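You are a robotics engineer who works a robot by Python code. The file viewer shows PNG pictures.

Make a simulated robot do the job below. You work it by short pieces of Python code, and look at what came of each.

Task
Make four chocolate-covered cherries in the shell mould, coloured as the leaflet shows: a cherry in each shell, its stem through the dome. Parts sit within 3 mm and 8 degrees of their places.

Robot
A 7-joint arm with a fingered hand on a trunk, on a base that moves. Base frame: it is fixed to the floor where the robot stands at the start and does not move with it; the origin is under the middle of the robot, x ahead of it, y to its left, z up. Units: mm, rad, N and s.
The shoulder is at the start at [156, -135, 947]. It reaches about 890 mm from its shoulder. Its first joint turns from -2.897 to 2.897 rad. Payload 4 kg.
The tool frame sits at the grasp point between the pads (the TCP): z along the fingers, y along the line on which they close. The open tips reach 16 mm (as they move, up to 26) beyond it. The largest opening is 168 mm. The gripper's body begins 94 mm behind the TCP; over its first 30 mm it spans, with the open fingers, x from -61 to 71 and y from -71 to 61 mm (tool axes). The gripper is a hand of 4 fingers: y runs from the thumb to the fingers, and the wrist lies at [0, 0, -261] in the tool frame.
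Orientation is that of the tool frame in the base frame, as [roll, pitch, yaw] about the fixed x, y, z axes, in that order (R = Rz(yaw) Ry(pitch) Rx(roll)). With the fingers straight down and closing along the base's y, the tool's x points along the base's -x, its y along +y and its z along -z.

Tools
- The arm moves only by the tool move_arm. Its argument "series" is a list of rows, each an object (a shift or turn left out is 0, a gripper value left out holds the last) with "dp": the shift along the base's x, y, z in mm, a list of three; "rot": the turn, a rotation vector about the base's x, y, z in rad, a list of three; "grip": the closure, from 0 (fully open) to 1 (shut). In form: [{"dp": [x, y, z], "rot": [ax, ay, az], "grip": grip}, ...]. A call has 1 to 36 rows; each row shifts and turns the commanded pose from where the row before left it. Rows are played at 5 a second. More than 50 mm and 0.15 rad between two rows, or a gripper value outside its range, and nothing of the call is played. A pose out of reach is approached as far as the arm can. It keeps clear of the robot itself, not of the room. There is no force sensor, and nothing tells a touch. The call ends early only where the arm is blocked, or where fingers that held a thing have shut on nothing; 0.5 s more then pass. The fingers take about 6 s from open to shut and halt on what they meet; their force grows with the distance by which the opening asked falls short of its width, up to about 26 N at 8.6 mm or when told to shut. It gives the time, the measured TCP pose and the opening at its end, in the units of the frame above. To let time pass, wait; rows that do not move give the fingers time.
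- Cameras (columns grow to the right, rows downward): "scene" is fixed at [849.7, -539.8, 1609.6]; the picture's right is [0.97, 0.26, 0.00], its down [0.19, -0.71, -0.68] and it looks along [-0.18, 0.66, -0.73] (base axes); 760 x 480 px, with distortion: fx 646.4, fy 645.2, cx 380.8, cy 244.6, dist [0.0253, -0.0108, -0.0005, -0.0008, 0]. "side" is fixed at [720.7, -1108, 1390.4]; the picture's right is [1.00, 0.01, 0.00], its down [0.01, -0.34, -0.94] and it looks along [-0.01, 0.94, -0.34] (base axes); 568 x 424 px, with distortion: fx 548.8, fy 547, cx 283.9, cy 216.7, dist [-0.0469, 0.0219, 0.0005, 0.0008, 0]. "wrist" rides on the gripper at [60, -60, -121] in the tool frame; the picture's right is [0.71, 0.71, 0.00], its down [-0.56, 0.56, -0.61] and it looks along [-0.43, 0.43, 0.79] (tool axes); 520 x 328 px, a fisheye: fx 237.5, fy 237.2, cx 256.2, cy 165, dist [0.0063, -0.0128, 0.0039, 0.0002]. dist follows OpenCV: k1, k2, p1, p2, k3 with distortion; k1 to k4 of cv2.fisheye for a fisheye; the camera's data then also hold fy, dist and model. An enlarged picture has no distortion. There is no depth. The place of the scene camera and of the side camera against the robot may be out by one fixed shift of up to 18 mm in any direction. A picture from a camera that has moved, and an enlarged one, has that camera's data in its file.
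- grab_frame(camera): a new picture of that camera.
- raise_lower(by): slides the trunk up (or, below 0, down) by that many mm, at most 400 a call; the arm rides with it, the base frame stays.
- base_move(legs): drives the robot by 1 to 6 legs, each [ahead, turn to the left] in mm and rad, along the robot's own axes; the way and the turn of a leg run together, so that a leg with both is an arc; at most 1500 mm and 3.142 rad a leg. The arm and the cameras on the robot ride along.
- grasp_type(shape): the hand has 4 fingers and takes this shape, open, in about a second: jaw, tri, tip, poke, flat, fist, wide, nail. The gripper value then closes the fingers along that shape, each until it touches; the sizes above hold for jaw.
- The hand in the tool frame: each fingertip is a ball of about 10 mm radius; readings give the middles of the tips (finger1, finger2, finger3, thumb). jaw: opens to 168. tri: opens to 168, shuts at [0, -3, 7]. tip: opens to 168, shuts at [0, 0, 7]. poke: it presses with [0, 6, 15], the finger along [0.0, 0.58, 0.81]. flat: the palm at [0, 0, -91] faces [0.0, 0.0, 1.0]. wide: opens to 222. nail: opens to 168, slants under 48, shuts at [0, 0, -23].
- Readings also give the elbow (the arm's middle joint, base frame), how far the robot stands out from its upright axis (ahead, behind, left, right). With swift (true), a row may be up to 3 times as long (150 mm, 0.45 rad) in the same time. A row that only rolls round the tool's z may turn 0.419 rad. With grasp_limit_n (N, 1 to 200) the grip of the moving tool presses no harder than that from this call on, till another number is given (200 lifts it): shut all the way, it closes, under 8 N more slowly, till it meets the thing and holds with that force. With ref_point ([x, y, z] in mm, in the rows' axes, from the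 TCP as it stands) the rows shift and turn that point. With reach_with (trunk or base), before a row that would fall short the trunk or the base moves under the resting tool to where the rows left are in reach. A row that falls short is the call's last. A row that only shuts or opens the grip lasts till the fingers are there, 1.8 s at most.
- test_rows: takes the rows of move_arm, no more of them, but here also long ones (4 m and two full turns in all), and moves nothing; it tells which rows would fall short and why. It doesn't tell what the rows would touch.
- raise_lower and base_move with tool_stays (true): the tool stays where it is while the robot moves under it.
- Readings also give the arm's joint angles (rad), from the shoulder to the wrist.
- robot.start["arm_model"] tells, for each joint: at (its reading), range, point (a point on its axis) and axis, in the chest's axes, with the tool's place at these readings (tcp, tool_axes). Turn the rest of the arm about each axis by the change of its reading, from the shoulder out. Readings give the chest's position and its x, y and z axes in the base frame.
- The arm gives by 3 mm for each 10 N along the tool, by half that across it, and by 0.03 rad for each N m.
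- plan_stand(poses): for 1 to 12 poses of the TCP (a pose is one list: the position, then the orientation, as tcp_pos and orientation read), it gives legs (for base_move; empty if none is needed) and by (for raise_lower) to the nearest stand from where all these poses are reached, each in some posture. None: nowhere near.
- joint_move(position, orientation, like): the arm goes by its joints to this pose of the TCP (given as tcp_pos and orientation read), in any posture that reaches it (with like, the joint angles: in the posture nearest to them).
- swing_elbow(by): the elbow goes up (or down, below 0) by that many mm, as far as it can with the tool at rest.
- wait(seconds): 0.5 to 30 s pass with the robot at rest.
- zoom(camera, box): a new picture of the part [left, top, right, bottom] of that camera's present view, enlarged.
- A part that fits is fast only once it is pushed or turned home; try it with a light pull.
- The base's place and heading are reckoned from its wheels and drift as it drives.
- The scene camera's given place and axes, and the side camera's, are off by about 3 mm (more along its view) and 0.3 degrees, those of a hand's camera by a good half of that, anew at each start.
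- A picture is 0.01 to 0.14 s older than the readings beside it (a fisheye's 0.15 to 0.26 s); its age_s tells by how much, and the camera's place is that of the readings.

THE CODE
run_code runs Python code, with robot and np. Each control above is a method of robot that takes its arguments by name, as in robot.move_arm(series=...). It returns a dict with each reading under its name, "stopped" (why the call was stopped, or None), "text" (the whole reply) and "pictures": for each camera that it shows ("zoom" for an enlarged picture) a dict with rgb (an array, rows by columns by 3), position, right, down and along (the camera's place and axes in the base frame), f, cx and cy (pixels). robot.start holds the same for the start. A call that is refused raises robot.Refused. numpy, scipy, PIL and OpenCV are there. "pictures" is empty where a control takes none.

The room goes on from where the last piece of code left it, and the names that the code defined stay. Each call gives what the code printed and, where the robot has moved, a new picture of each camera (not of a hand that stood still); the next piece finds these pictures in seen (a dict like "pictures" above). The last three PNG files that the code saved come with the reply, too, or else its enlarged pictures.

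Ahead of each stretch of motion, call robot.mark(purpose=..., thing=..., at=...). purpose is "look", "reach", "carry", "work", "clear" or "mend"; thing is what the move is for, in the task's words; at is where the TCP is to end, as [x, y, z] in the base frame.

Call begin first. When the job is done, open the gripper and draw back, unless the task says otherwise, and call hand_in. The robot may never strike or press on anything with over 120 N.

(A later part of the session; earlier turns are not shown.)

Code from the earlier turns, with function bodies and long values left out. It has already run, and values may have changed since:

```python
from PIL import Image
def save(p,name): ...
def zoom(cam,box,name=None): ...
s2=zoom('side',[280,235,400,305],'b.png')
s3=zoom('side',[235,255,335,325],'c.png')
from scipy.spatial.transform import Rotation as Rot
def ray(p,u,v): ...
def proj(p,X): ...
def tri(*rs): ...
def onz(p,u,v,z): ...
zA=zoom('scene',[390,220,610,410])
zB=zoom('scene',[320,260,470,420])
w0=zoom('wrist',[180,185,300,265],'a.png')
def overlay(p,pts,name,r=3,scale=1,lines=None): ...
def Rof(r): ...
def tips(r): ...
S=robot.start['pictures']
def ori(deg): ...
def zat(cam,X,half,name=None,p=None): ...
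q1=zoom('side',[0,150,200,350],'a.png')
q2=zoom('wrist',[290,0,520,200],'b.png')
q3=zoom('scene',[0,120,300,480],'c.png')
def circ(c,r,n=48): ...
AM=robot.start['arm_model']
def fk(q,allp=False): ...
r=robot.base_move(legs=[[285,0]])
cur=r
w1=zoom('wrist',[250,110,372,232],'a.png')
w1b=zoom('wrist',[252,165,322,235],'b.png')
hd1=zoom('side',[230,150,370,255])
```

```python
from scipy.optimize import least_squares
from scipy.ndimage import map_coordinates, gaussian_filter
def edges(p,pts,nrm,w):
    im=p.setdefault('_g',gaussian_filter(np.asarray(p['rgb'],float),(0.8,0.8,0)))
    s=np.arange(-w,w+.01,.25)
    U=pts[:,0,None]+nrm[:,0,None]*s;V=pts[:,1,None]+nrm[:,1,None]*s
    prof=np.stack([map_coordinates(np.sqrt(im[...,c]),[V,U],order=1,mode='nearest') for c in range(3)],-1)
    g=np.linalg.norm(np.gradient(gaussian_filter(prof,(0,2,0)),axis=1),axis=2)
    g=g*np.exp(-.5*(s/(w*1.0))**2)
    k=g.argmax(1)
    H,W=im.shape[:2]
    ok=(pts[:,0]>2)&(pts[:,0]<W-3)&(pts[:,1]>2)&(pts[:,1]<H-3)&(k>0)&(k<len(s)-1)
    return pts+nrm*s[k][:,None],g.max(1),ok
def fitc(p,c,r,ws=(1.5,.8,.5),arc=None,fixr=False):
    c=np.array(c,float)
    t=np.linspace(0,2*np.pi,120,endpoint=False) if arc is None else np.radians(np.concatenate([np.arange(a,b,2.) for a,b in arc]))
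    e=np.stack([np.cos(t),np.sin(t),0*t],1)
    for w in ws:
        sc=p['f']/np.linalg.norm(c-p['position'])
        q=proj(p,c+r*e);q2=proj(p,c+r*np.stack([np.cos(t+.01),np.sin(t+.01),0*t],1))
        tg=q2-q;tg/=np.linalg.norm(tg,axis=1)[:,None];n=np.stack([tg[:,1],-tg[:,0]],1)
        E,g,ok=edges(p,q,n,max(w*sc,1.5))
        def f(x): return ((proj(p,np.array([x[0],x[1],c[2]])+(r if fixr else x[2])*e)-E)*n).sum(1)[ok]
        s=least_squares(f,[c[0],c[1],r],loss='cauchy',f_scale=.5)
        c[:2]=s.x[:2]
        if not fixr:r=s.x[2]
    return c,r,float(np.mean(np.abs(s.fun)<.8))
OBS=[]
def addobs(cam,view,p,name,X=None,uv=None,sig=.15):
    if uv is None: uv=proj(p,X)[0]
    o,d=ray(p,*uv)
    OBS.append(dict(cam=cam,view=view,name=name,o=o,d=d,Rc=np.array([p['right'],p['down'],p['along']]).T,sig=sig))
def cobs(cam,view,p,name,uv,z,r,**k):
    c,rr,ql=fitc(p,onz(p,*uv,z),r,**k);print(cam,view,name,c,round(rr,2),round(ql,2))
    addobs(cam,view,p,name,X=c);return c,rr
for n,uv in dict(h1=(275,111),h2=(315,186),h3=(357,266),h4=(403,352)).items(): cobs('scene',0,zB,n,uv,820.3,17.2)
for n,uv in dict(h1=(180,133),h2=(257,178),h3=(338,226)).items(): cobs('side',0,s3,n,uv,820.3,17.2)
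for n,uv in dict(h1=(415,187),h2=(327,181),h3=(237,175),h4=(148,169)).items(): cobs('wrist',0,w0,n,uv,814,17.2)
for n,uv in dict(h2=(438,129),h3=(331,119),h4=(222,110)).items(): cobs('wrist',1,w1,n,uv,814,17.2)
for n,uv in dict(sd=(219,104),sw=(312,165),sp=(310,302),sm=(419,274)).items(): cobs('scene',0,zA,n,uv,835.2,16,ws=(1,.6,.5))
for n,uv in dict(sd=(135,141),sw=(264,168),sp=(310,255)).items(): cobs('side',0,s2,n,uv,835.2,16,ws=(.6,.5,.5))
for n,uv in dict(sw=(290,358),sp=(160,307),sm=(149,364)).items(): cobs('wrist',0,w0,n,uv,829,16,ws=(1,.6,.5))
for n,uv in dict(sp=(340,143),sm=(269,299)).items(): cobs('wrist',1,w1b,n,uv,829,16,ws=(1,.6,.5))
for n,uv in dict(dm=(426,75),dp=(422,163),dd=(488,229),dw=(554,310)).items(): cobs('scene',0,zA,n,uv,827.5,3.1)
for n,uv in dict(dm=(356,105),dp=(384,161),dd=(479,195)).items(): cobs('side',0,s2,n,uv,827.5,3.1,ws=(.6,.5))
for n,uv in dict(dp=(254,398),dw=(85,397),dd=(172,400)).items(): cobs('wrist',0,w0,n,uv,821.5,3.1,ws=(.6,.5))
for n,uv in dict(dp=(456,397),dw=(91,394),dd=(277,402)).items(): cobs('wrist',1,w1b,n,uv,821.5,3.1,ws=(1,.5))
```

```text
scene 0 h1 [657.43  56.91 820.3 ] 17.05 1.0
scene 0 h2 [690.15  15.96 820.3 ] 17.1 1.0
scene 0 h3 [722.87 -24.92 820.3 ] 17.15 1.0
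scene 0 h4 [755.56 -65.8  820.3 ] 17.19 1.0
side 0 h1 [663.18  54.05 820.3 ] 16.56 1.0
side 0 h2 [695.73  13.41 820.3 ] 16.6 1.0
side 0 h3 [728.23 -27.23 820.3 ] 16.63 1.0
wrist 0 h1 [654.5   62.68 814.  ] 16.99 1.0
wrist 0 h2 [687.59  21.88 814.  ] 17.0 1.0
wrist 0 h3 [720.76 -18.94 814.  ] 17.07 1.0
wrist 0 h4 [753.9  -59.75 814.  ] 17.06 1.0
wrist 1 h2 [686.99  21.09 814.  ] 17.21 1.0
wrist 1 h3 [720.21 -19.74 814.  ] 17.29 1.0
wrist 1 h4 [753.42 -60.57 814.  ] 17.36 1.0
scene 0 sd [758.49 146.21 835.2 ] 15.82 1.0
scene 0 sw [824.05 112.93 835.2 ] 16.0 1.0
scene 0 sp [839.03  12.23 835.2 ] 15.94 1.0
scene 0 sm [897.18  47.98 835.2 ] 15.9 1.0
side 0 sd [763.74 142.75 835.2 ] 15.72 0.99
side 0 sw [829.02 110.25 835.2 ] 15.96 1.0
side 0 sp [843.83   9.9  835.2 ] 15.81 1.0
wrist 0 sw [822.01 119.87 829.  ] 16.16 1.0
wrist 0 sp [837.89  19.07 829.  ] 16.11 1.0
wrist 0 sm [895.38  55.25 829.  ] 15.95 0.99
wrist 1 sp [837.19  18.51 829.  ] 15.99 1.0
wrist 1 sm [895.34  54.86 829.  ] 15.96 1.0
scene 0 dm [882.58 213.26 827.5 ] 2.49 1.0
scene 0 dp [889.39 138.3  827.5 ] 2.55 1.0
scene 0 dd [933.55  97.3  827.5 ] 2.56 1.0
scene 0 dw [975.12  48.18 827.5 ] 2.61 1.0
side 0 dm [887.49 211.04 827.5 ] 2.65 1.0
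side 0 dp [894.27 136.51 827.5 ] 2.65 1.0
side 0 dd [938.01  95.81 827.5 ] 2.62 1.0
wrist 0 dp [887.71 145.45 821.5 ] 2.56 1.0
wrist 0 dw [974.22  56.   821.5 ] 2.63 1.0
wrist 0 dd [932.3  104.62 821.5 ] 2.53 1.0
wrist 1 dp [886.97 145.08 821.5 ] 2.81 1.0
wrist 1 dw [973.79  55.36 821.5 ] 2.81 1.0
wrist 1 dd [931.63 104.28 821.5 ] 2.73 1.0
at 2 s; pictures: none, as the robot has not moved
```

```python
def ba(verbose=True):
    names=sorted({o['name'] for o in OBS});views=sorted({o['view'] for o in OBS if o['cam']=='wrist'})
    X0={}
    for n in names:
        rs=[(o['o'],o['d']) for o in OBS if o['name']==n]
        X0[n]=tri(*rs)[0] if len(rs)>1 else rs[0][0]+rs[0][1]*(825-rs[0][0][2])/rs[0][1][2]
    ni={n:i for i,n in enumerate(names)};vi={v:i for i,v in enumerate(views)}
    N=3*len(names)
    x0=np.concatenate([np.ravel([X0[n] for n in names]),np.zeros(21+6*len(views))])
    def f(x):
        X=x[:N].reshape(-1,3);c=x[N:];sh=c[:3];sc=c[3:9];sd=c[9:15];wr=c[15:21];V=c[21:].reshape(-1,6)
        res=[sh/12,sc[:3]/4,sc[3:]/5.2,sd[:3]/4,sd[3:]/5.2,wr[:3]/1.8,wr[3:]/3.]
        for v in views: res.append(V[vi[v]]/(np.array([4,4,1,1,1,6]) if v==0 else np.array([.35,.35,.35,.8,.8,.8])))
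        for o in OBS:
            if o['cam']=='wrist':
                v=V[vi[o['view']]];oo=o['o']+o['Rc']@wr[:3]+v[:3];w=(o['Rc']@wr[3:]+v[3:])*1e-3
            else:
                k=sc if o['cam']=='scene' else sd;oo=o['o']+sh+k[:3];w=k[3:]*1e-3
            d=o['d']+np.cross(w,o['d'])
            res.append(np.cross(X[ni[o['name']]]-oo,d)/o['sig'])
        for grp in (['h1','h2','h3','h4'],['sd','sw','sp','sm'],['dd','dw','dp','dm'],['t1','t2','t3','t4']):
            z=np.array([X[ni[g],2] for g in grp if g in ni])
            if len(z):res.append((z-z.mean())/.2)
        return np.concatenate(res)
    s=least_squares(f,x0,loss='soft_l1',f_scale=2)
    C=np.linalg.inv(s.jac.T@s.jac);sg=np.sqrt(np.diag(C))
    global PT,CAL,VIEW
    PT={n:s.x[3*i:3*i+3] for n,i in ni.items()};c=s.x[N:]
    CAL=dict(scene=(c[:3]+c[3:6],c[6:9]*1e-3),side=(c[:3]+c[9:12],c[12:15]*1e-3),wrist=(c[15:18],c[18:21]*1e-3))
    VIEW={v:c[21+6*i:27+6*i] for v,i in vi.items()}
    if verbose:
        for n,i in ni.items():print(n,PT[n],sg[3*i:3*i+3])
        for k,v in CAL.items():print(k,v[0],v[1]*1e3)
        print('wr sig',sg[N+15:N+21]);print(VIEW,'cost',s.cost)
def cal(p,cam):
    q=dict(p);Rc=np.array([p['right'],p['down'],p['along']]).T;t,w=CAL[cam]
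    if cam=='wrist':t=Rc@t;w=Rc@w
    R2=Rot.from_rotvec(w).as_matrix()@Rc
    q.update(position=np.array(p['position'])+t,right=R2[:,0],down=R2[:,1],along=R2[:,2]);return q
ba()
W=cal(seen['wrist'],'wrist')
Sc=cal(S['scene'],'scene');Sd=cal(S['side'],'side')
cc=tri(ray(Sc,363,460),ray(Sd,310,302));print(cc)
zAc=cal(zA,'scene')
bb=np.array([-np.sin(np.radians(40)),np.cos(np.radians(40)),0])
for uv in [(305,478),(640,324),(759,272)]:
    X=onz(zAc,*uv,cc[0][2]);print(X,X@bb)
print([ (n,round(PT[n]@bb)) for n in PT])
print('slab',tri(ray(zAc,141,121),ray(cal(s2,'side'),42,187)),tri(ray(zAc,426,38),ray(cal(s2,'side'),338,98)))
```

```text
dd [930.02  99.16 826.78] [2.99 3.85 3.54]
dm [878.94 213.98 826.77] [2.85 4.72 3.56]
dp [886.03 139.65 826.75] [2.8  4.12 3.53]
dw [971.61  50.88 826.64] [3.19 3.54 3.54]
h1 [655.4   58.76 818.39] [2.16 3.49 3.48]
h2 [688.13  18.23 818.38] [2.13 3.21 3.48]
h3 [720.87 -22.29 818.39] [2.13 2.95 3.47]
h4 [753.58 -62.81 818.39] [2.16 2.72 3.48]
sd [755.71 147.58 833.59] [2.34 4.13 3.44]
sm [894.16  50.79 833.63] [2.76 3.47 3.44]
sp [836.47  14.8  833.76] [2.47 3.2  3.42]
sw [821.14 114.72 833.78] [2.5  3.88 3.44]
scene [-1.23  7.36 -3.44] [-2.84 -1.01  4.01]
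side [-2.5   3.57 -0.29] [-0.67  0.07  4.47]
wrist [-0.11 -0.02 -0.06] [-1.75 -1.67  2.18]
wr sig [1.78 1.78 1.78 2.17 2.21 2.19]
{0: array([ 1.92, -0.56,  0.23,  0.01, -0.19,  0.2 ]), 1: array([-0.01, -0.  , -0.03,  0.08,  0.04, -0.19])} cost 5.475274913073962
(array([ 747.63, -232.13,  911.31]), [np.float64(0.7048799166438834), np.float64(0.7048799166440177)])
[ 852.06 -139.29  911.31] -654.396329283686
[1001.32   -9.75  911.31] -651.1010922868518
[1059.97   39.39  911.31] -651.1589811374622
[('dd', -522), ('dm', -401), ('dp', -463), ('dw', -586), ('h1', -376), ('h2', -428), ('h3', -480), ('h4', -533), ('sd', -373), ('sm', -536), ('sp', -526), ('sw', -440)]
slab (array([706.82, 143.34, 808.67]), [np.float64(0.04315681615752374), np.float64(0.04315681615762303)]) (array([875.4 , 265.74, 809.06]), [np.float64(0.42172864988344694), np.float64(0.42172864988348224)])
at 2 s; pictures: none, as the robot has not moved
```

```python
def Ryaw(deg): return Rot.from_euler('xyz',ori(deg))
cmdP=np.array(cur['tcp_pos'],float);cmdR=Rot.from_euler('xyz',cur['orientation']);cmdG=0.
def plan(wps,yaw=None,grip=None,step=35,n=None,R=None,ease=True,gspan=(0,1),rspan=(0,1)):
    pts=np.array([cmdP]+[np.array(w,float) for w in wps])
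    seg=np.linalg.norm(np.diff(pts,axis=0),axis=1);cs=np.concatenate([[0],np.cumsum(seg)]);Ltot=cs[-1]
    R1=R if R is not None else (cmdR if yaw is None else Ryaw(yaw));rv=(R1*cmdR.inv()).as_rotvec()
    if n is None: n=max(1,int(np.ceil(Ltot/step)),int(np.ceil(np.linalg.norm(rv)/.10/(rspan[1]-rspan[0]))))
    u=np.linspace(0,1,n+1)
    if ease and n>=3:u=u-0.35*np.sin(2*np.pi*u)/(2*np.pi)
    Q=np.stack([np.interp(u*Ltot,cs,pts[:,k]) for k in range(3)],1) if Ltot>0 else np.repeat(pts[:1],n+1,0)
    ur=np.clip((u-rspan[0])/(rspan[1]-rspan[0]),0,1)
    rows=[]
    for i in range(n):
        row={'dp':[float(x) for x in Q[i+1]-Q[i]],'rot':[float(x) for x in rv*(ur[i+1]-ur[i])]}
        if grip is not None and u[i+1]>=gspan[0]: row['grip']=float(grip)
        rows.append(row)
    return rows,pts[-1],R1
def show(r):
    print('t',r['t'],'pos',r['tcp_pos'],'cmd',cmdP,'ori',r['orientation'],'w',r['width'],'stopped',r['stopped']);print('  tips',r['fingertips'],'q',r['joint angles'],'trunk',r['trunk travel left (down, up)'])
def go(wps,**k):
    global cmdP,cmdR,cmdG,cur
    rows,P1,R1=plan(wps,**k)
    cur=robot.move_arm(series=rows);cmdP=P1;cmdR=R1
    if k.get('grip') is not None:cmdG=k['grip']
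    show(cur);return cur
def test(wps,**k):
    print(robot.test_rows(series=plan(wps,**k)[0])['text'])
test([[742,-20,975],[756,148,900],[756,148,835]],yaw=-6)
robot.mark(purpose='reach',thing='dark shell',at=[756,148,842])
go([[742,-20,975]],yaw=-6,grip=0.45)
```

```text
every row is in reach
fingertips at the last pose, as now bent (base frame): [[662.0, 158.0, 828.0], [764.0, 241.0, 828.0], [847.0, 139.0, 827.0], [745.0, 56.0, 827.0]]
t 4.2 pos [740.0, -19.5, 975.6] cmd [742. -20. 975.] ori [3.139, -0.003, 3.037] w 92.3 stopped None
  tips [[55.4, 0.0, 6.8], [-0.3, 54.9, 5.8], [-55.3, 0.5, 7.4], [-0.5, -55.3, 5.9]] q [1.754, -1.939, 0.717, 0.857, -1.028, 1.567, -0.26] trunk [-511.0, 79.0]
at 4 s; pictures: scene, wrist, side
```

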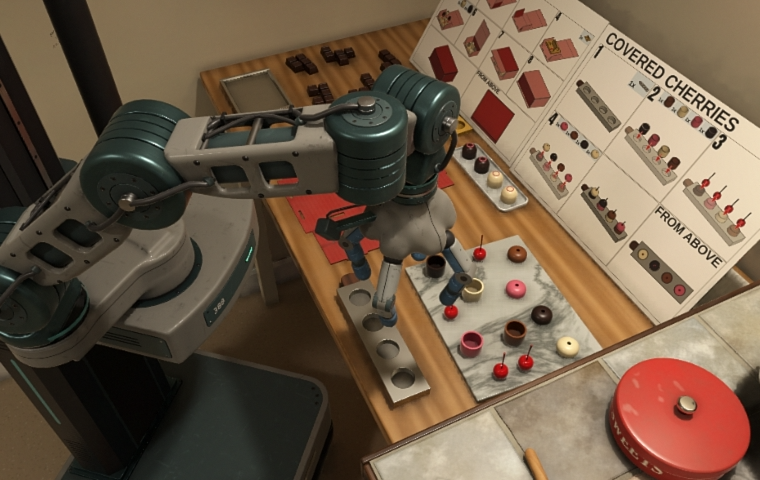

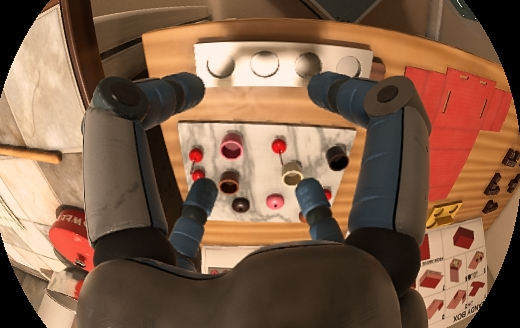

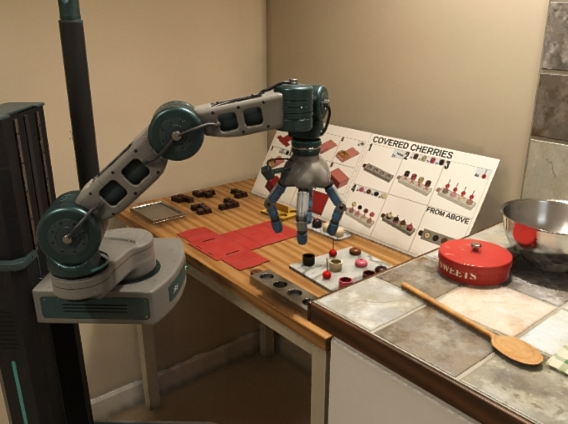

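```python
RAD=dict(h=16.9,s=15.9,d=2.8)
def wz(X,mm=28,name=None,cam='wrist'):
    p=cur['pictures'].get(cam) or seen[cam]
    X=np.array(X,float);dist=np.linalg.norm(X-p['position'])
    half=max(p['f']*np.arctan(mm/dist),p['rgb'].shape[1]/12.)
    u,v=proj(cal(p,cam),X)[0];H,Wd=p['rgb'].shape[:2];hv=half if cam=='wrist' else half*H/Wd
    return zoom(cam,[int(max(0,u-half)),int(max(0,v-hv)),int(min(Wd,u+half)),int(min(H,v+hv))],name)
def montage(files,name,cols=3,size=400):
    ims=[(Image.open(f) if isinstance(f,str) else f).convert('RGB') for f in files];ims=[i.resize((size,int(size*i.height/i.width)),Image.LANCZOS) for i in ims]
    h=max(i.height for i in ims);M=Image.new('RGB',(size*min(cols,len(ims)),h*((len(ims)+cols-1)//cols)))
    for k,i in enumerate(ims):M.paste(i,((k%cols)*size,(k//cols)*h))
    M.save(name)
PIC={}
def survey(view,names,add=True,minq=.7):
    ims=[]
    for n in names:
        p=wz(PT[n]);PIC[view,n]=p;pc=cal(p,'wrist')
        best=None
        for dx in (-2,0,2):
            for dy in (-2,0,2):
                c,rr,ql=fitc(pc,PT[n]+[dx,dy,0],RAD[n[0]],ws=(1.2,.8),fixr=True)
                c,rr,ql=fitc(pc,c,RAD[n[0]],ws=(.6,.5))
                sc=ql-abs(rr-RAD[n[0]])*.3
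                if best is None or sc>best[0]:best=(sc,c,rr,ql)
        _,c,rr,ql=best
        print(n,c,'d',c-PT[n],'r',round(rr,2),'q',round(ql,2))
        if add and ql>=minq:addobs('wrist',view,p,n,uv=proj(pc,c)[0])
        overlay(pc,[c],'_t.jpg',lines=[circ(c,rr)]);ims.append(Image.open('_t.jpg').copy())
    montage(ims,'m.png')
survey(2,['h3','h4','sd','sw','sp','sm','dp','dd'])
f2=zoom('side',[255,150,355,255],'a.png')
w2=zoom('wrist',[175,35,375,235],'b.png')
```

```text
h3 [721.48 -22.63 818.39] d [ 0.61 -0.34  0.  ] r 17.0 q 0.89
h4 [754.48 -63.42 818.39] d [ 0.9  -0.61  0.  ] r 17.03 q 0.96
sd [756.32 148.06 833.59] d [0.6  0.49 0.  ] r 15.91 q 1.0
sw [822.06 115.02 833.78] d [0.92 0.3  0.  ] r 15.93 q 0.93
sp [837.48  14.5  833.76] d [ 1.01 -0.3   0.  ] r 15.94 q 1.0
sm [895.76  50.87 833.63] d [1.6  0.08 0.  ] r 15.93 q 0.98
dp [887.36 140.33 826.75] d [1.34 0.68 0.  ] r 2.81 q 1.0
dd [931.82  99.76 826.78] d [1.81 0.59 0.  ] r 2.79 q 1.0
at 4 s; pictures: m.png, a.png, b.png
```

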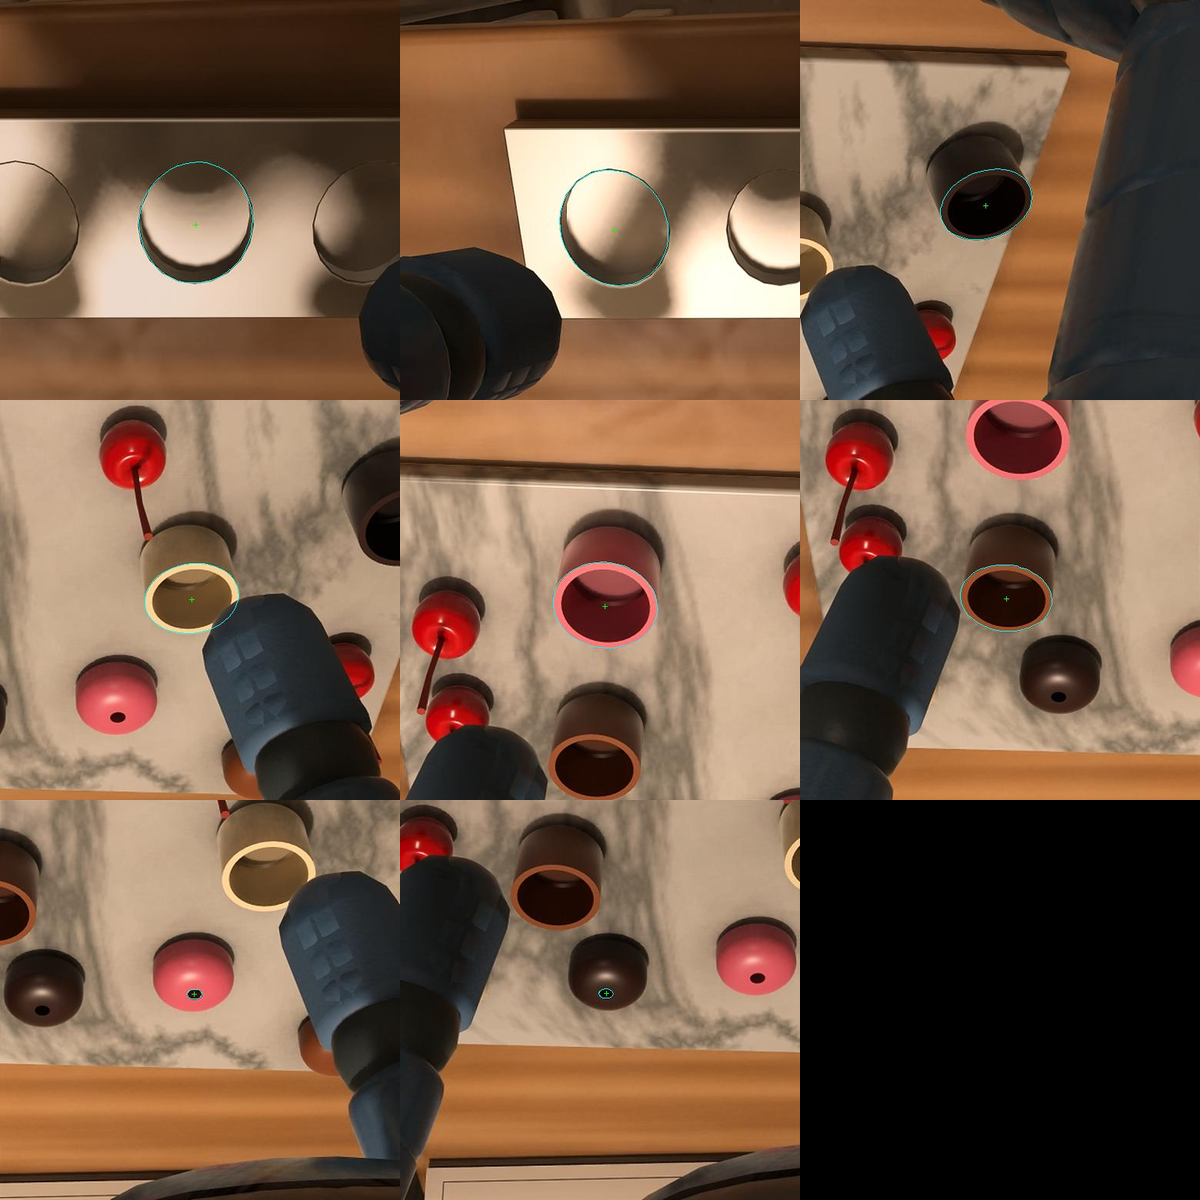

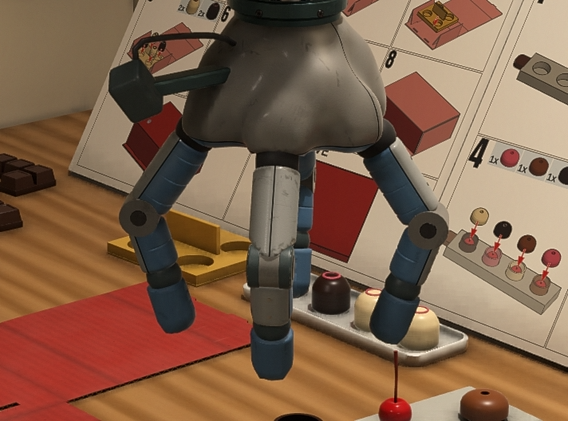

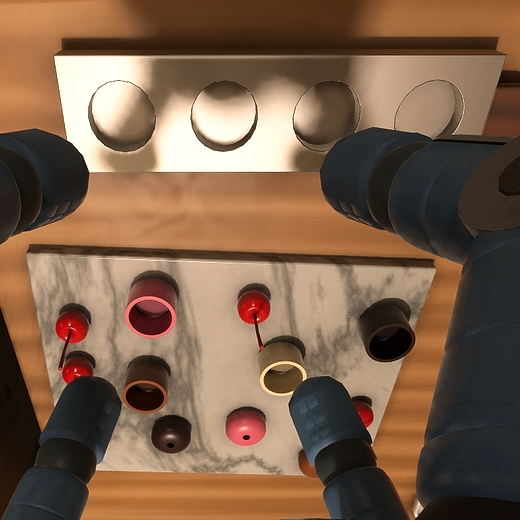

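```python
ba()
ims=[]
p=cal(wz(PT['h4'],cam='scene'),'scene')
overlay(p,[],'_t.jpg',scale=2,lines=[circ(PT['h4']-[0,0,d],16.9)[8:20] for d in (0,8,10,12)]);ims.append(Image.open('_t.jpg').crop((560,280,960,680)))
p=cal(wz(PT['h3'],cam='side'),'side')
overlay(p,[],'_t.jpg',scale=3,lines=[circ(PT['h3']-[0,0,d],16.9)[8:14] for d in (0,8,10,12)]);ims.append(Image.open('_t.jpg').crop((652,436,1052,836)))
p=cal(wz(PT['sp'],cam='scene'),'scene')
overlay(p,[],'_t.jpg',scale=2,lines=[circ(PT['sp']-[0,0,d],13.4)[8:14] for d in (0,20,22,24)]+[circ(PT['sp']-[0,0,d],15.9)[30:38] for d in (0,23,25)]);ims.append(Image.open('_t.jpg').crop((560,320,960,720)))
p=cal(wz(PT['dp'],cam='side'),'side')
overlay(p,[],'_t.jpg',scale=4,lines=[circ(PT['dp']-[0,0,d],15.9)[24:36] for d in (10,15,18)]);ims.append(Image.open('_t.jpg').crop((936,708,1336,1108)))
p=cal(PIC[2,'dp'],'wrist')
overlay(p,[],'_t.jpg',scale=3,lines=[circ(PT['dp']-[0,0,d],15.9)[18:30] for d in (10,15,18)]);ims.append(Image.open('_t.jpg').crop((560,480,960,880)))
p=cal(wz(PT['sw'],cam='side'),'side')
overlay(p,[],'_t.jpg',scale=3,lines=[circ(PT['sw']-[0,0,d],15.9)[24:36] for d in (0,23,25)]);ims.append(Image.open('_t.jpg').crop((652,516,1052,916)))
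montage(ims,'m.png')
```

```text
dd [929.35  97.65 829.44] [1.92 2.07 2.16]
dm [878.51 212.   829.44] [1.96 2.31 2.18]
dp [885.56 137.97 829.4 ] [1.91 2.12 2.16]
dw [970.71  49.53 829.29] [1.93 2.02 2.17]
h1 [655.97  57.49 820.8 ] [1.93 2.03 2.06]
h2 [688.55  17.14 820.78] [1.9  1.96 2.06]
h3 [721.13 -23.19 820.78] [1.87 1.9  2.05]
h4 [753.7  -63.58 820.8 ] [1.85 1.87 2.05]
sd [755.82 145.86 836.11] [1.92 2.14 2.11]
sm [893.63  49.43 836.19] [1.88 1.98 2.11]
sp [836.14  13.57 836.26] [1.85 1.93 2.08]
sw [820.93 113.11 836.32] [1.89 2.06 2.1 ]
scene [-2.34  7.86 -5.19] [-1.68 -1.84  3.76]
side [-3.04  7.12 -1.49] [ 0.23 -0.86  4.22]
wrist [-0.3  -0.05 -0.13] [-2.81 -1.76  3.01]
wr sig [1.77 1.77 1.77 1.91 1.77 1.97]
{0: array([ 3.27, -0.54,  0.5 , -0.  , -0.4 ,  0.74]), 1: array([ 0.03,  0.02,  0.12,  0.45, -0.34,  0.09]), 2: array([-0.05, -0.02, -0.18, -0.24,  0.53, -0.33])} cost 8.686077161941508
at 4 s; pictures: m.png
```

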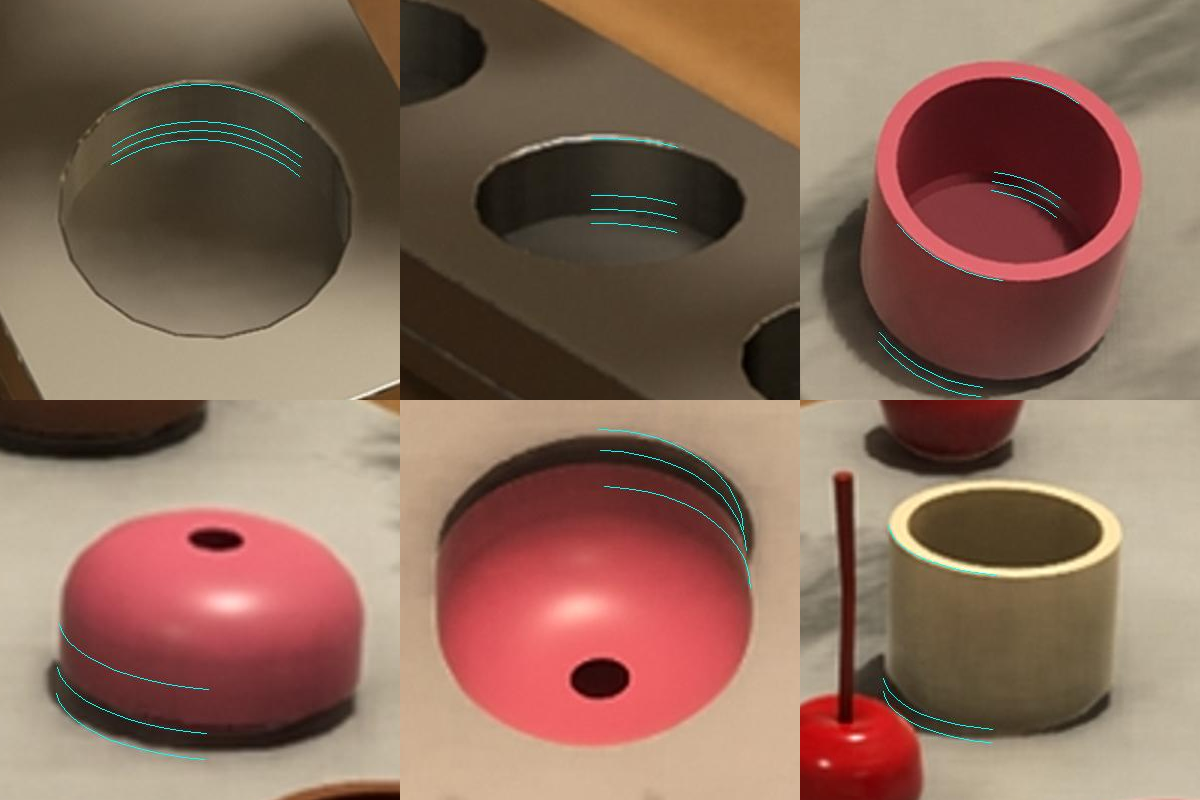

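```python
def gr(w): return float(1-w/168.)
go([[753,115,895],[756,146,870]],grip=gr(48),step=30)
survey(3,['sd'])
f3=wz(cmdP-[0,0,10],75,'a.png',cam='side')
w3=zoom('wrist',[170,50,340,220],'b.png')
```

```text
t 6.1 pos [752.9, 146.5, 869.8] cmd [756. 146. 870.] ori [3.139, -0.003, 3.037] w 48.8 stopped None
  tips [[33.0, 0.3, 6.4], [0.3, 32.7, 6.3], [-33.4, 0.2, 7.2], [0.4, -33.6, 5.9]] q [1.574, -2.117, 1.175, 0.401, -0.866, 1.566, -0.063] trunk [-511.0, 79.0]
numpy/_core/fromnumeric.py:3860: RuntimeWarning: Mean of empty slice.
  return _methods._mean(a, axis=axis, dtype=dtype,
numpy/_core/_methods.py:144: RuntimeWarning: invalid value encountered in scalar divide
  ret = ret.dtype.type(ret / rcount)
sd [753.82 143.86 836.11] d [-2. -2.  0.] r 15.9 q nan
at 6 s; pictures: scene, wrist, side, m.png, a.png, b.png
```

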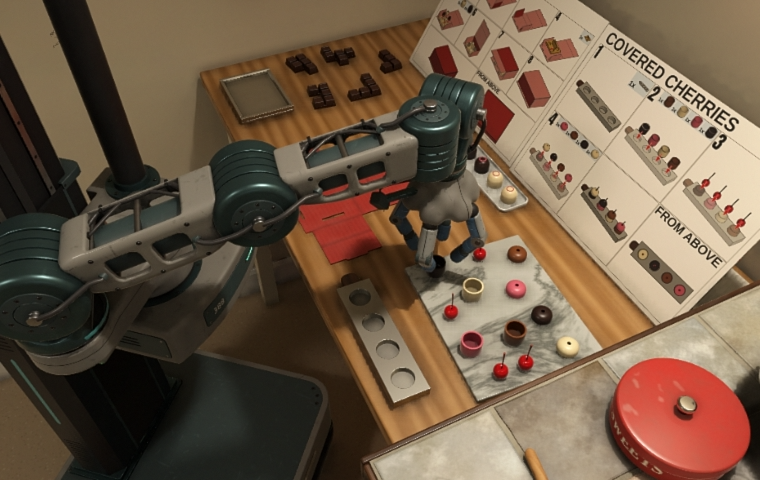

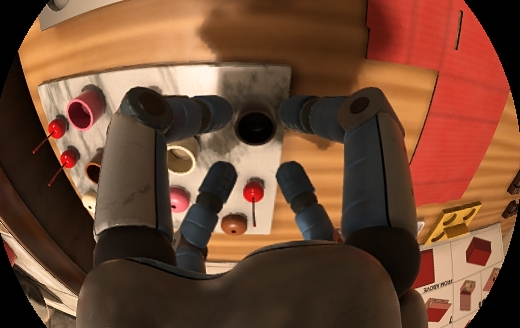

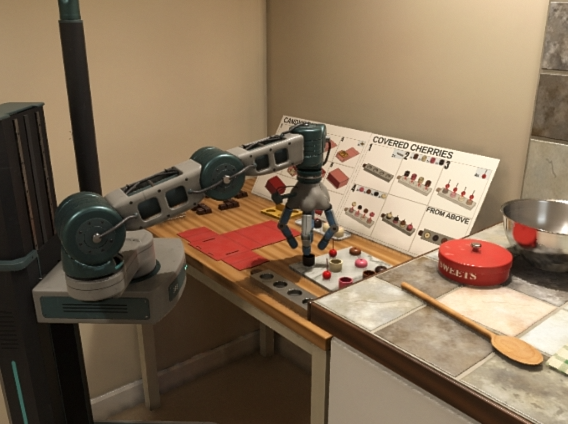

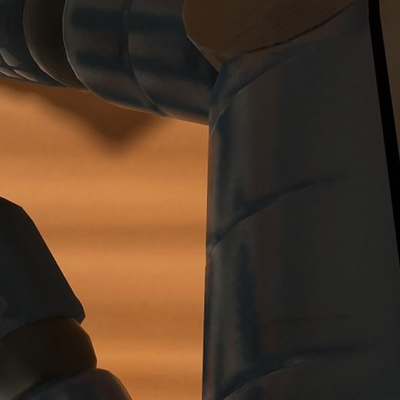

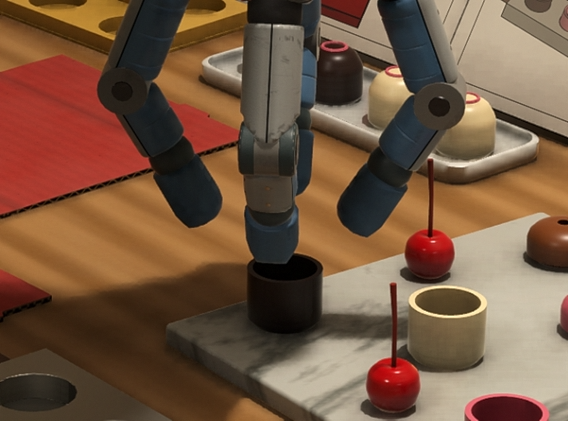

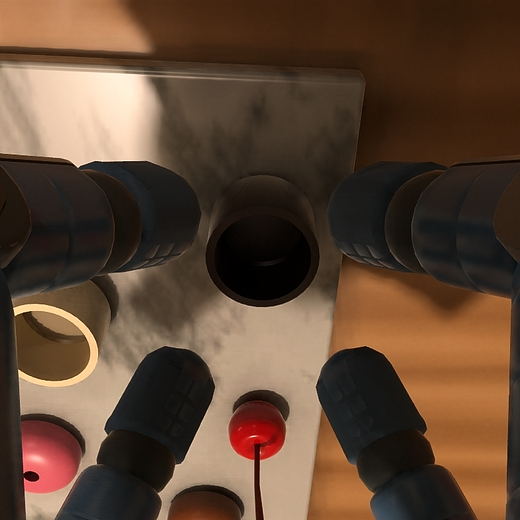

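```python
print(cur['pictures'].keys())
_wf={}
def wz(X,mm=28,name=None,cam='wrist'):
    if cam=='wrist':
        if _wf.get('t')!=cur['t']:
            _wf['p']=robot.grab_frame(camera='wrist')['pictures']['wrist'];_wf['t']=cur['t']
        p=_wf['p']
    else:p=S[cam]
    X=np.array(X,float);dist=np.linalg.norm(X-p['position'])
    half=max(p['f']*np.arctan(mm/dist),p['rgb'].shape[1]/16.)
    u,v=proj(cal(p,cam),X)[0];H,Wd=p['rgb'].shape[:2];hv=half if cam=='wrist' else half*H/Wd
    return zoom(cam,[int(max(0,u-half)),int(max(0,v-hv)),int(min(Wd,u+half)),int(min(H,v+hv))],name)
survey(3,['sd','sw','sp','dp','dm'],minq=.6)
ba()
cur3=cur
def sph(p,c,r):
    d=np.array(c)-p['position'];d/=np.linalg.norm(d);a=np.cross(d,[.1,.2,1]);a/=np.linalg.norm(a);b=np.cross(d,a)
    t=np.linspace(0,2*np.pi,49)[:,None];return np.array(c)+r*(a*np.cos(t)+b*np.sin(t))
def bright(p,g=.6):
    q=dict(p);q['rgb']=255*(np.asarray(p['rgb'])/255.)**g;return q
p=cal(w3,'wrist');overlay(bright(p),tips(cur),'a.png',scale=2,lines=[sph(p,c,9) for c in tips(cur)])
f3b=wz(cmdP-[0,0,15],50,cam='side')
p=cal(f3b,'side');overlay(bright(p),tips(cur),'b.png',scale=2,lines=[sph(p,c,9) for c in tips(cur)]+[circ(PT['sd'],15.9)])
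```

```text
dict_keys([])
sd [755.82 147.1  836.11] d [-0.    1.24  0.  ] r 15.73 q 0.97
sw [820.84 114.44 836.32] d [-0.09  1.33  0.  ] r 15.79 q 0.78
sp [835.79  15.07 836.26] d [-0.35  1.5   0.  ] r 15.75 q 0.98
dp [885.72 139.5  829.4 ] d [0.16 1.53 0.  ] r 2.85 q 1.0
dm [878.85 213.68 829.44] d [0.34 1.68 0.  ] r 2.85 q 1.0
dd [929.82  98.95 828.96] [1.78 1.81 1.93]
dm [878.86 213.66 829.01] [1.8  1.86 1.94]
dp [885.92 139.4  828.91] [1.78 1.81 1.93]
dw [971.3   50.72 828.8 ] [1.79 1.81 1.94]
h1 [655.77  58.5  820.14] [1.81 1.84 1.88]
h2 [688.45  18.05 820.12] [1.8  1.81 1.88]
h3 [721.12 -22.39 820.13] [1.79 1.79 1.88]
h4 [753.79 -62.86 820.16] [1.79 1.78 1.88]
sd [755.82 147.09 835.62] [1.79 1.83 1.9 ]
sm [894.02  50.55 835.69] [1.78 1.79 1.9 ]
sp [836.38  14.58 835.68] [1.77 1.78 1.88]
sw [821.1  114.36 835.81] [1.78 1.8  1.9 ]
scene [-2.81  6.62 -4.36] [-0.6  -2.96  3.97]
side [-3.23  4.88 -1.66] [ 1.03 -1.54  4.44]
wrist [-0.13 -0.13 -0.17] [-3.3  -1.37  2.51]
wr sig [1.75 1.76 1.77 1.61 1.25 1.73]
{0: array([ 2.63, -0.88,  0.54,  0.17, -0.48,  0.86]), 1: array([ 0.02, -0.05,  0.2 ,  0.63, -0.58,  0.05]), 2: array([-0.07,  0.3 , -0.17,  0.24,  0.5 , -0.19]), 3: array([ 0.03, -0.24, -0.09, -0.77,  0.29, -0.07])} cost 11.78065738463689
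at 6 s; pictures: m.png, a.png, b.png
```

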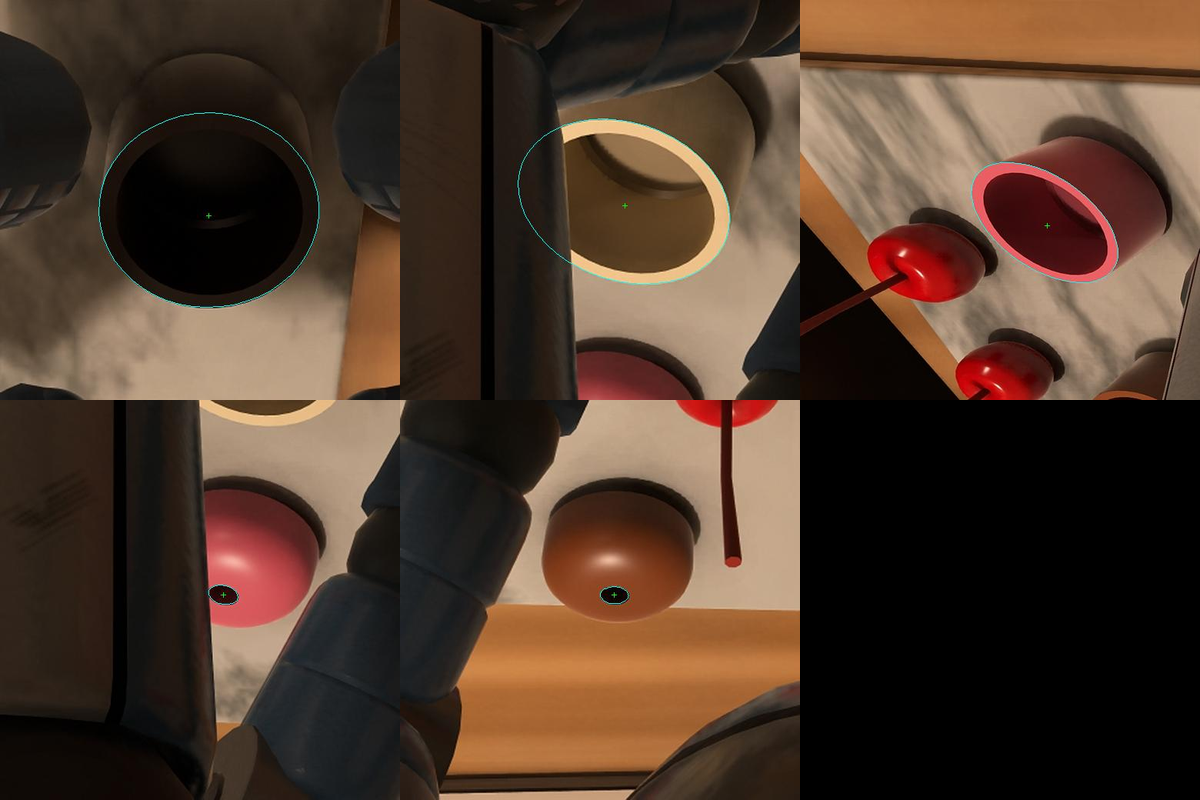

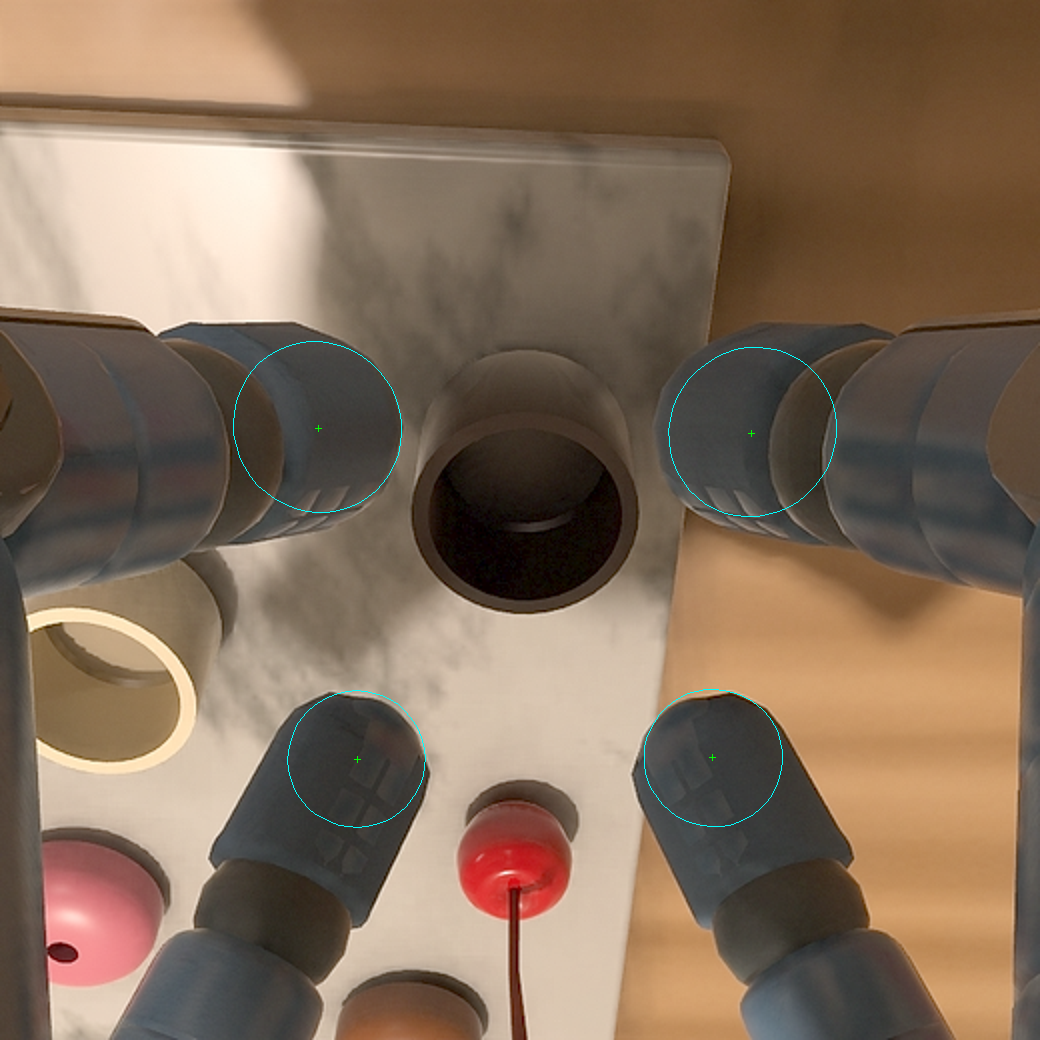

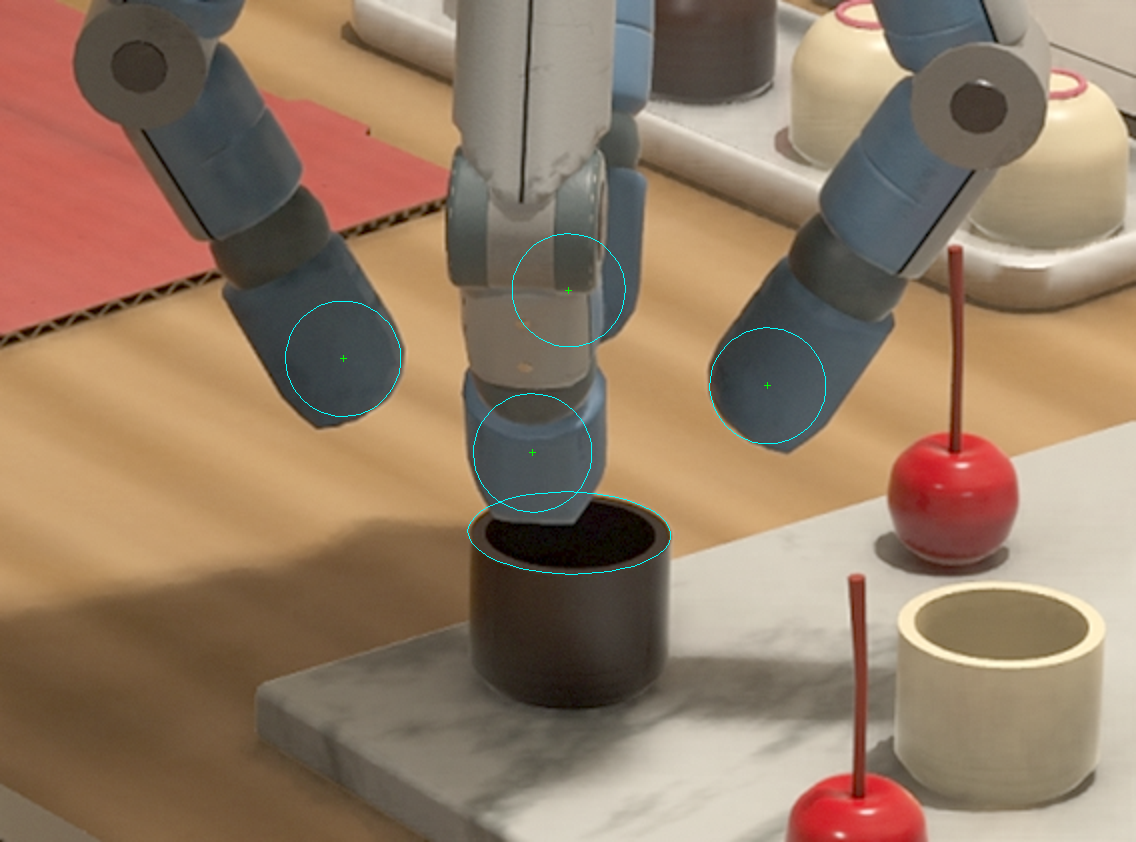

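```python
def sync():
    global cmdP
    cmdP=np.array(cur['tcp_pos'],float)
def grip(g,lim=None,n=1):
    global cur,cmdG
    k={} if lim is None else dict(grasp_limit_n=lim)
    cur=robot.move_arm(series=[{'grip':float(g)}]*n,**k);cmdG=g;show(cur)
sync()
G=PT['sd']+[0,0,2]
robot.mark(purpose='reach',thing='dark shell',at=G.tolist())
go([G+[0,0,15],G],step=10)
ims=[]
for cam,mm in (('wrist',45),('side',40),('scene',40)):
    ims.append(Image.fromarray(bright(wz(G-[0,0,8],mm,cam=cam),.7)['rgb'].astype('uint8')))
montage(ims,'m.png',size=520)
```

```text
t 7.4 pos [757.3, 146.0, 837.3] cmd [755.82 147.09 837.62] ori [3.138, -0.003, 3.039] w 48.8 stopped None
  tips [[33.0, 0.3, 6.4], [0.3, 32.7, 6.3], [-33.4, 0.2, 7.2], [0.4, -33.6, 5.9]] q [1.593, -2.128, 1.297, 0.278, -0.878, 1.566, -0.059] trunk [-511.0, 79.0]
at 7 s; pictures: scene, wrist, side, m.png
```

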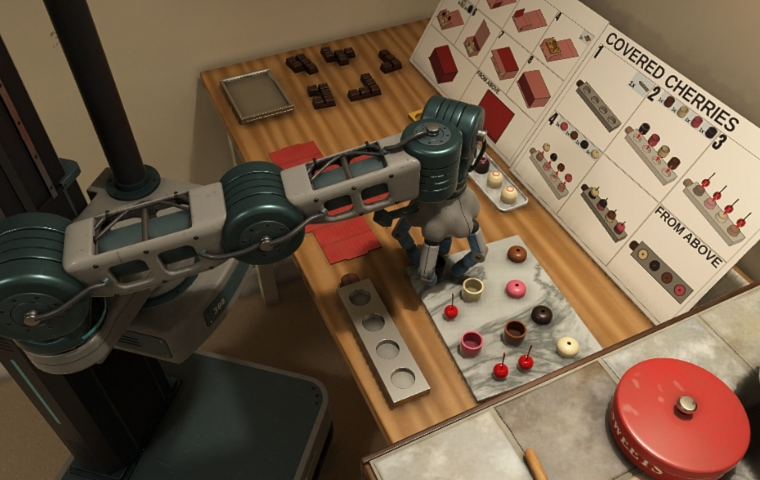

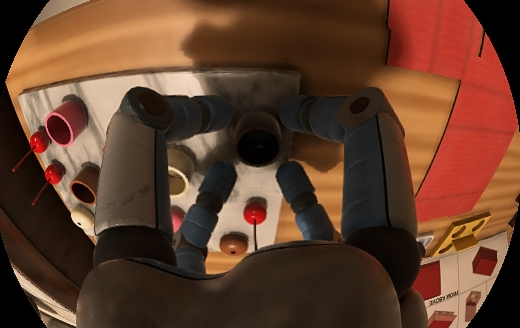

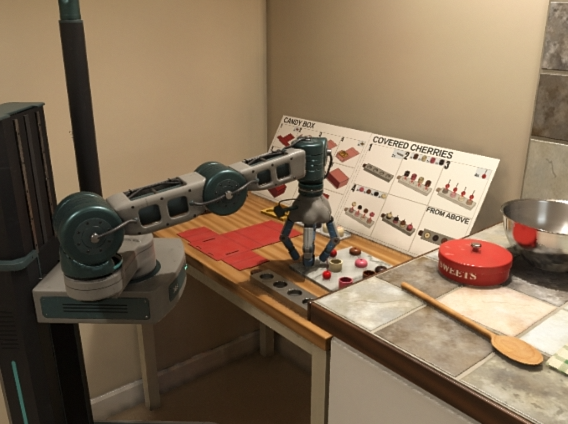

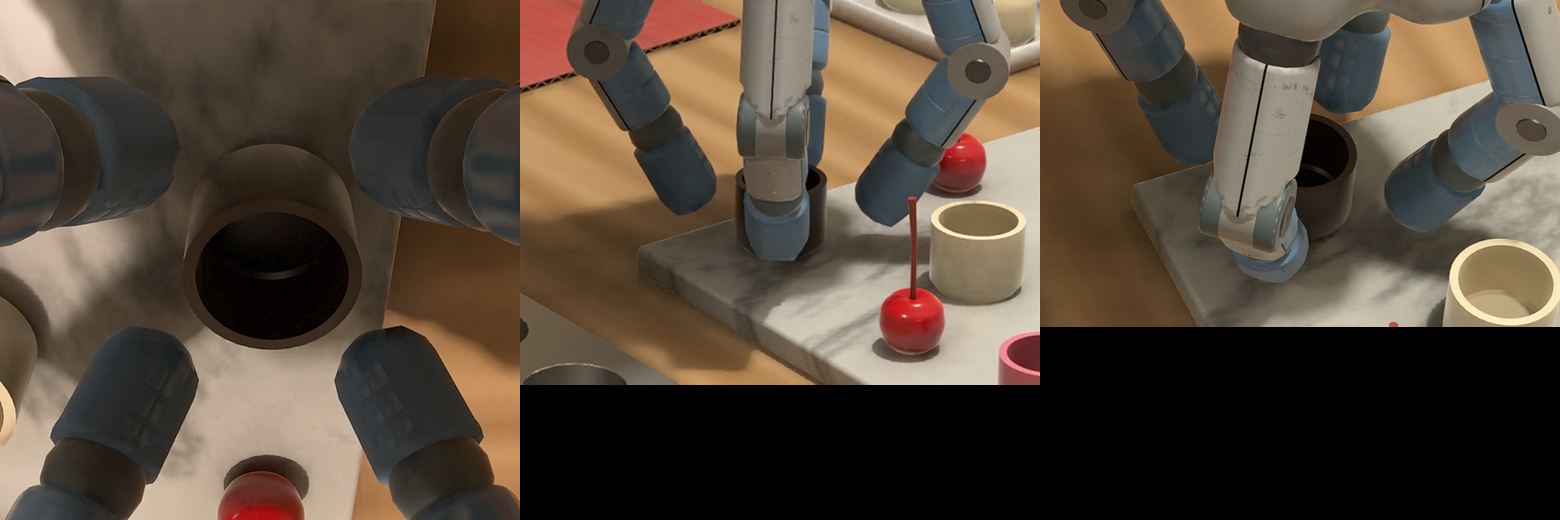

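```python
survey(4,['sd','sp','dm'],minq=.6)
grip(1,6)
def inhand(r=15.9,z0=2.,c0=(0,0),rng=2.5,kind='s'):
    # circle centre in the tool frame (x,y,z), z from the known radius
    Rm=Rof(cur);P=np.array(cur['tcp_pos']);X=P+Rm@np.array([c0[0],c0[1],z0])
    p=wz(X,42);pc=cal(p,'wrist');best=None
    for dx in (-rng,0,rng):
        for dy in (-rng,0,rng):
            c,rr,ql=fitc(pc,X+[dx,dy,0],r,ws=(1.4,.8),fixr=True);c,rr,ql=fitc(pc,c,r,ws=(.6,.5))
            sc=ql-abs(rr-r)*.3
            if best is None or sc>best[0]:best=(sc,c,rr,ql)
    _,c,rr,ql=best
    c2=pc['position']+(c-pc['position'])*r/rr
    print('held: at z0',c,'off',c-P,'r',round(rr,2),'q',round(ql,2),'| by radius',c2,'off',c2-P)
    return pc,c,rr
def views(X,mm=40,extra=None,name='m.png',lines=None):
    ims=[]
    for cam in ('wrist','side','scene'):
        p=cal(wz(X,mm,cam=cam),cam);overlay(bright(p,.7),extra,'_t.jpg',lines=lines)
        im=Image.open('_t.jpg').copy();w,h=im.size;ims.append(im.crop(((w-h)//2,0,(w+h)//2,h)))
    montage(ims,name,size=520)
inhand();views(G-[0,0,8],48)
```

```text
sd [753.19 146.99 835.62] d [-2.63 -0.1   0.  ] r 15.61 q 0.94
sp [838.13  14.45 835.68] d [ 1.75 -0.13  0.  ] r 15.97 q 0.88
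dm [874.97 212.65 829.01] d [-3.89 -1.01  0.  ] r 2.83 q 1.0
t 9.1 pos [757.2, 146.0, 837.3] cmd [755.82 147.09 837.62] ori [3.138, -0.003, 3.039] w 29.1 stopped None
  tips [[22.8, 0.5, 7.0], [-0.3, 21.9, 5.8], [-23.3, -0.4, 7.3], [-0.2, -23.2, 5.8]] q [1.593, -2.129, 1.297, 0.278, -0.878, 1.566, -0.059] trunk [-511.0, 79.0]
held: at z0 [755.25 146.77 835.3 ] off [-1.95  0.77 -2.  ] r 15.78 q 0.72 | by radius [755.77 147.19 834.34] off [-1.43  1.19 -2.96]
at 9 s; pictures: scene, wrist, side, m.png
```

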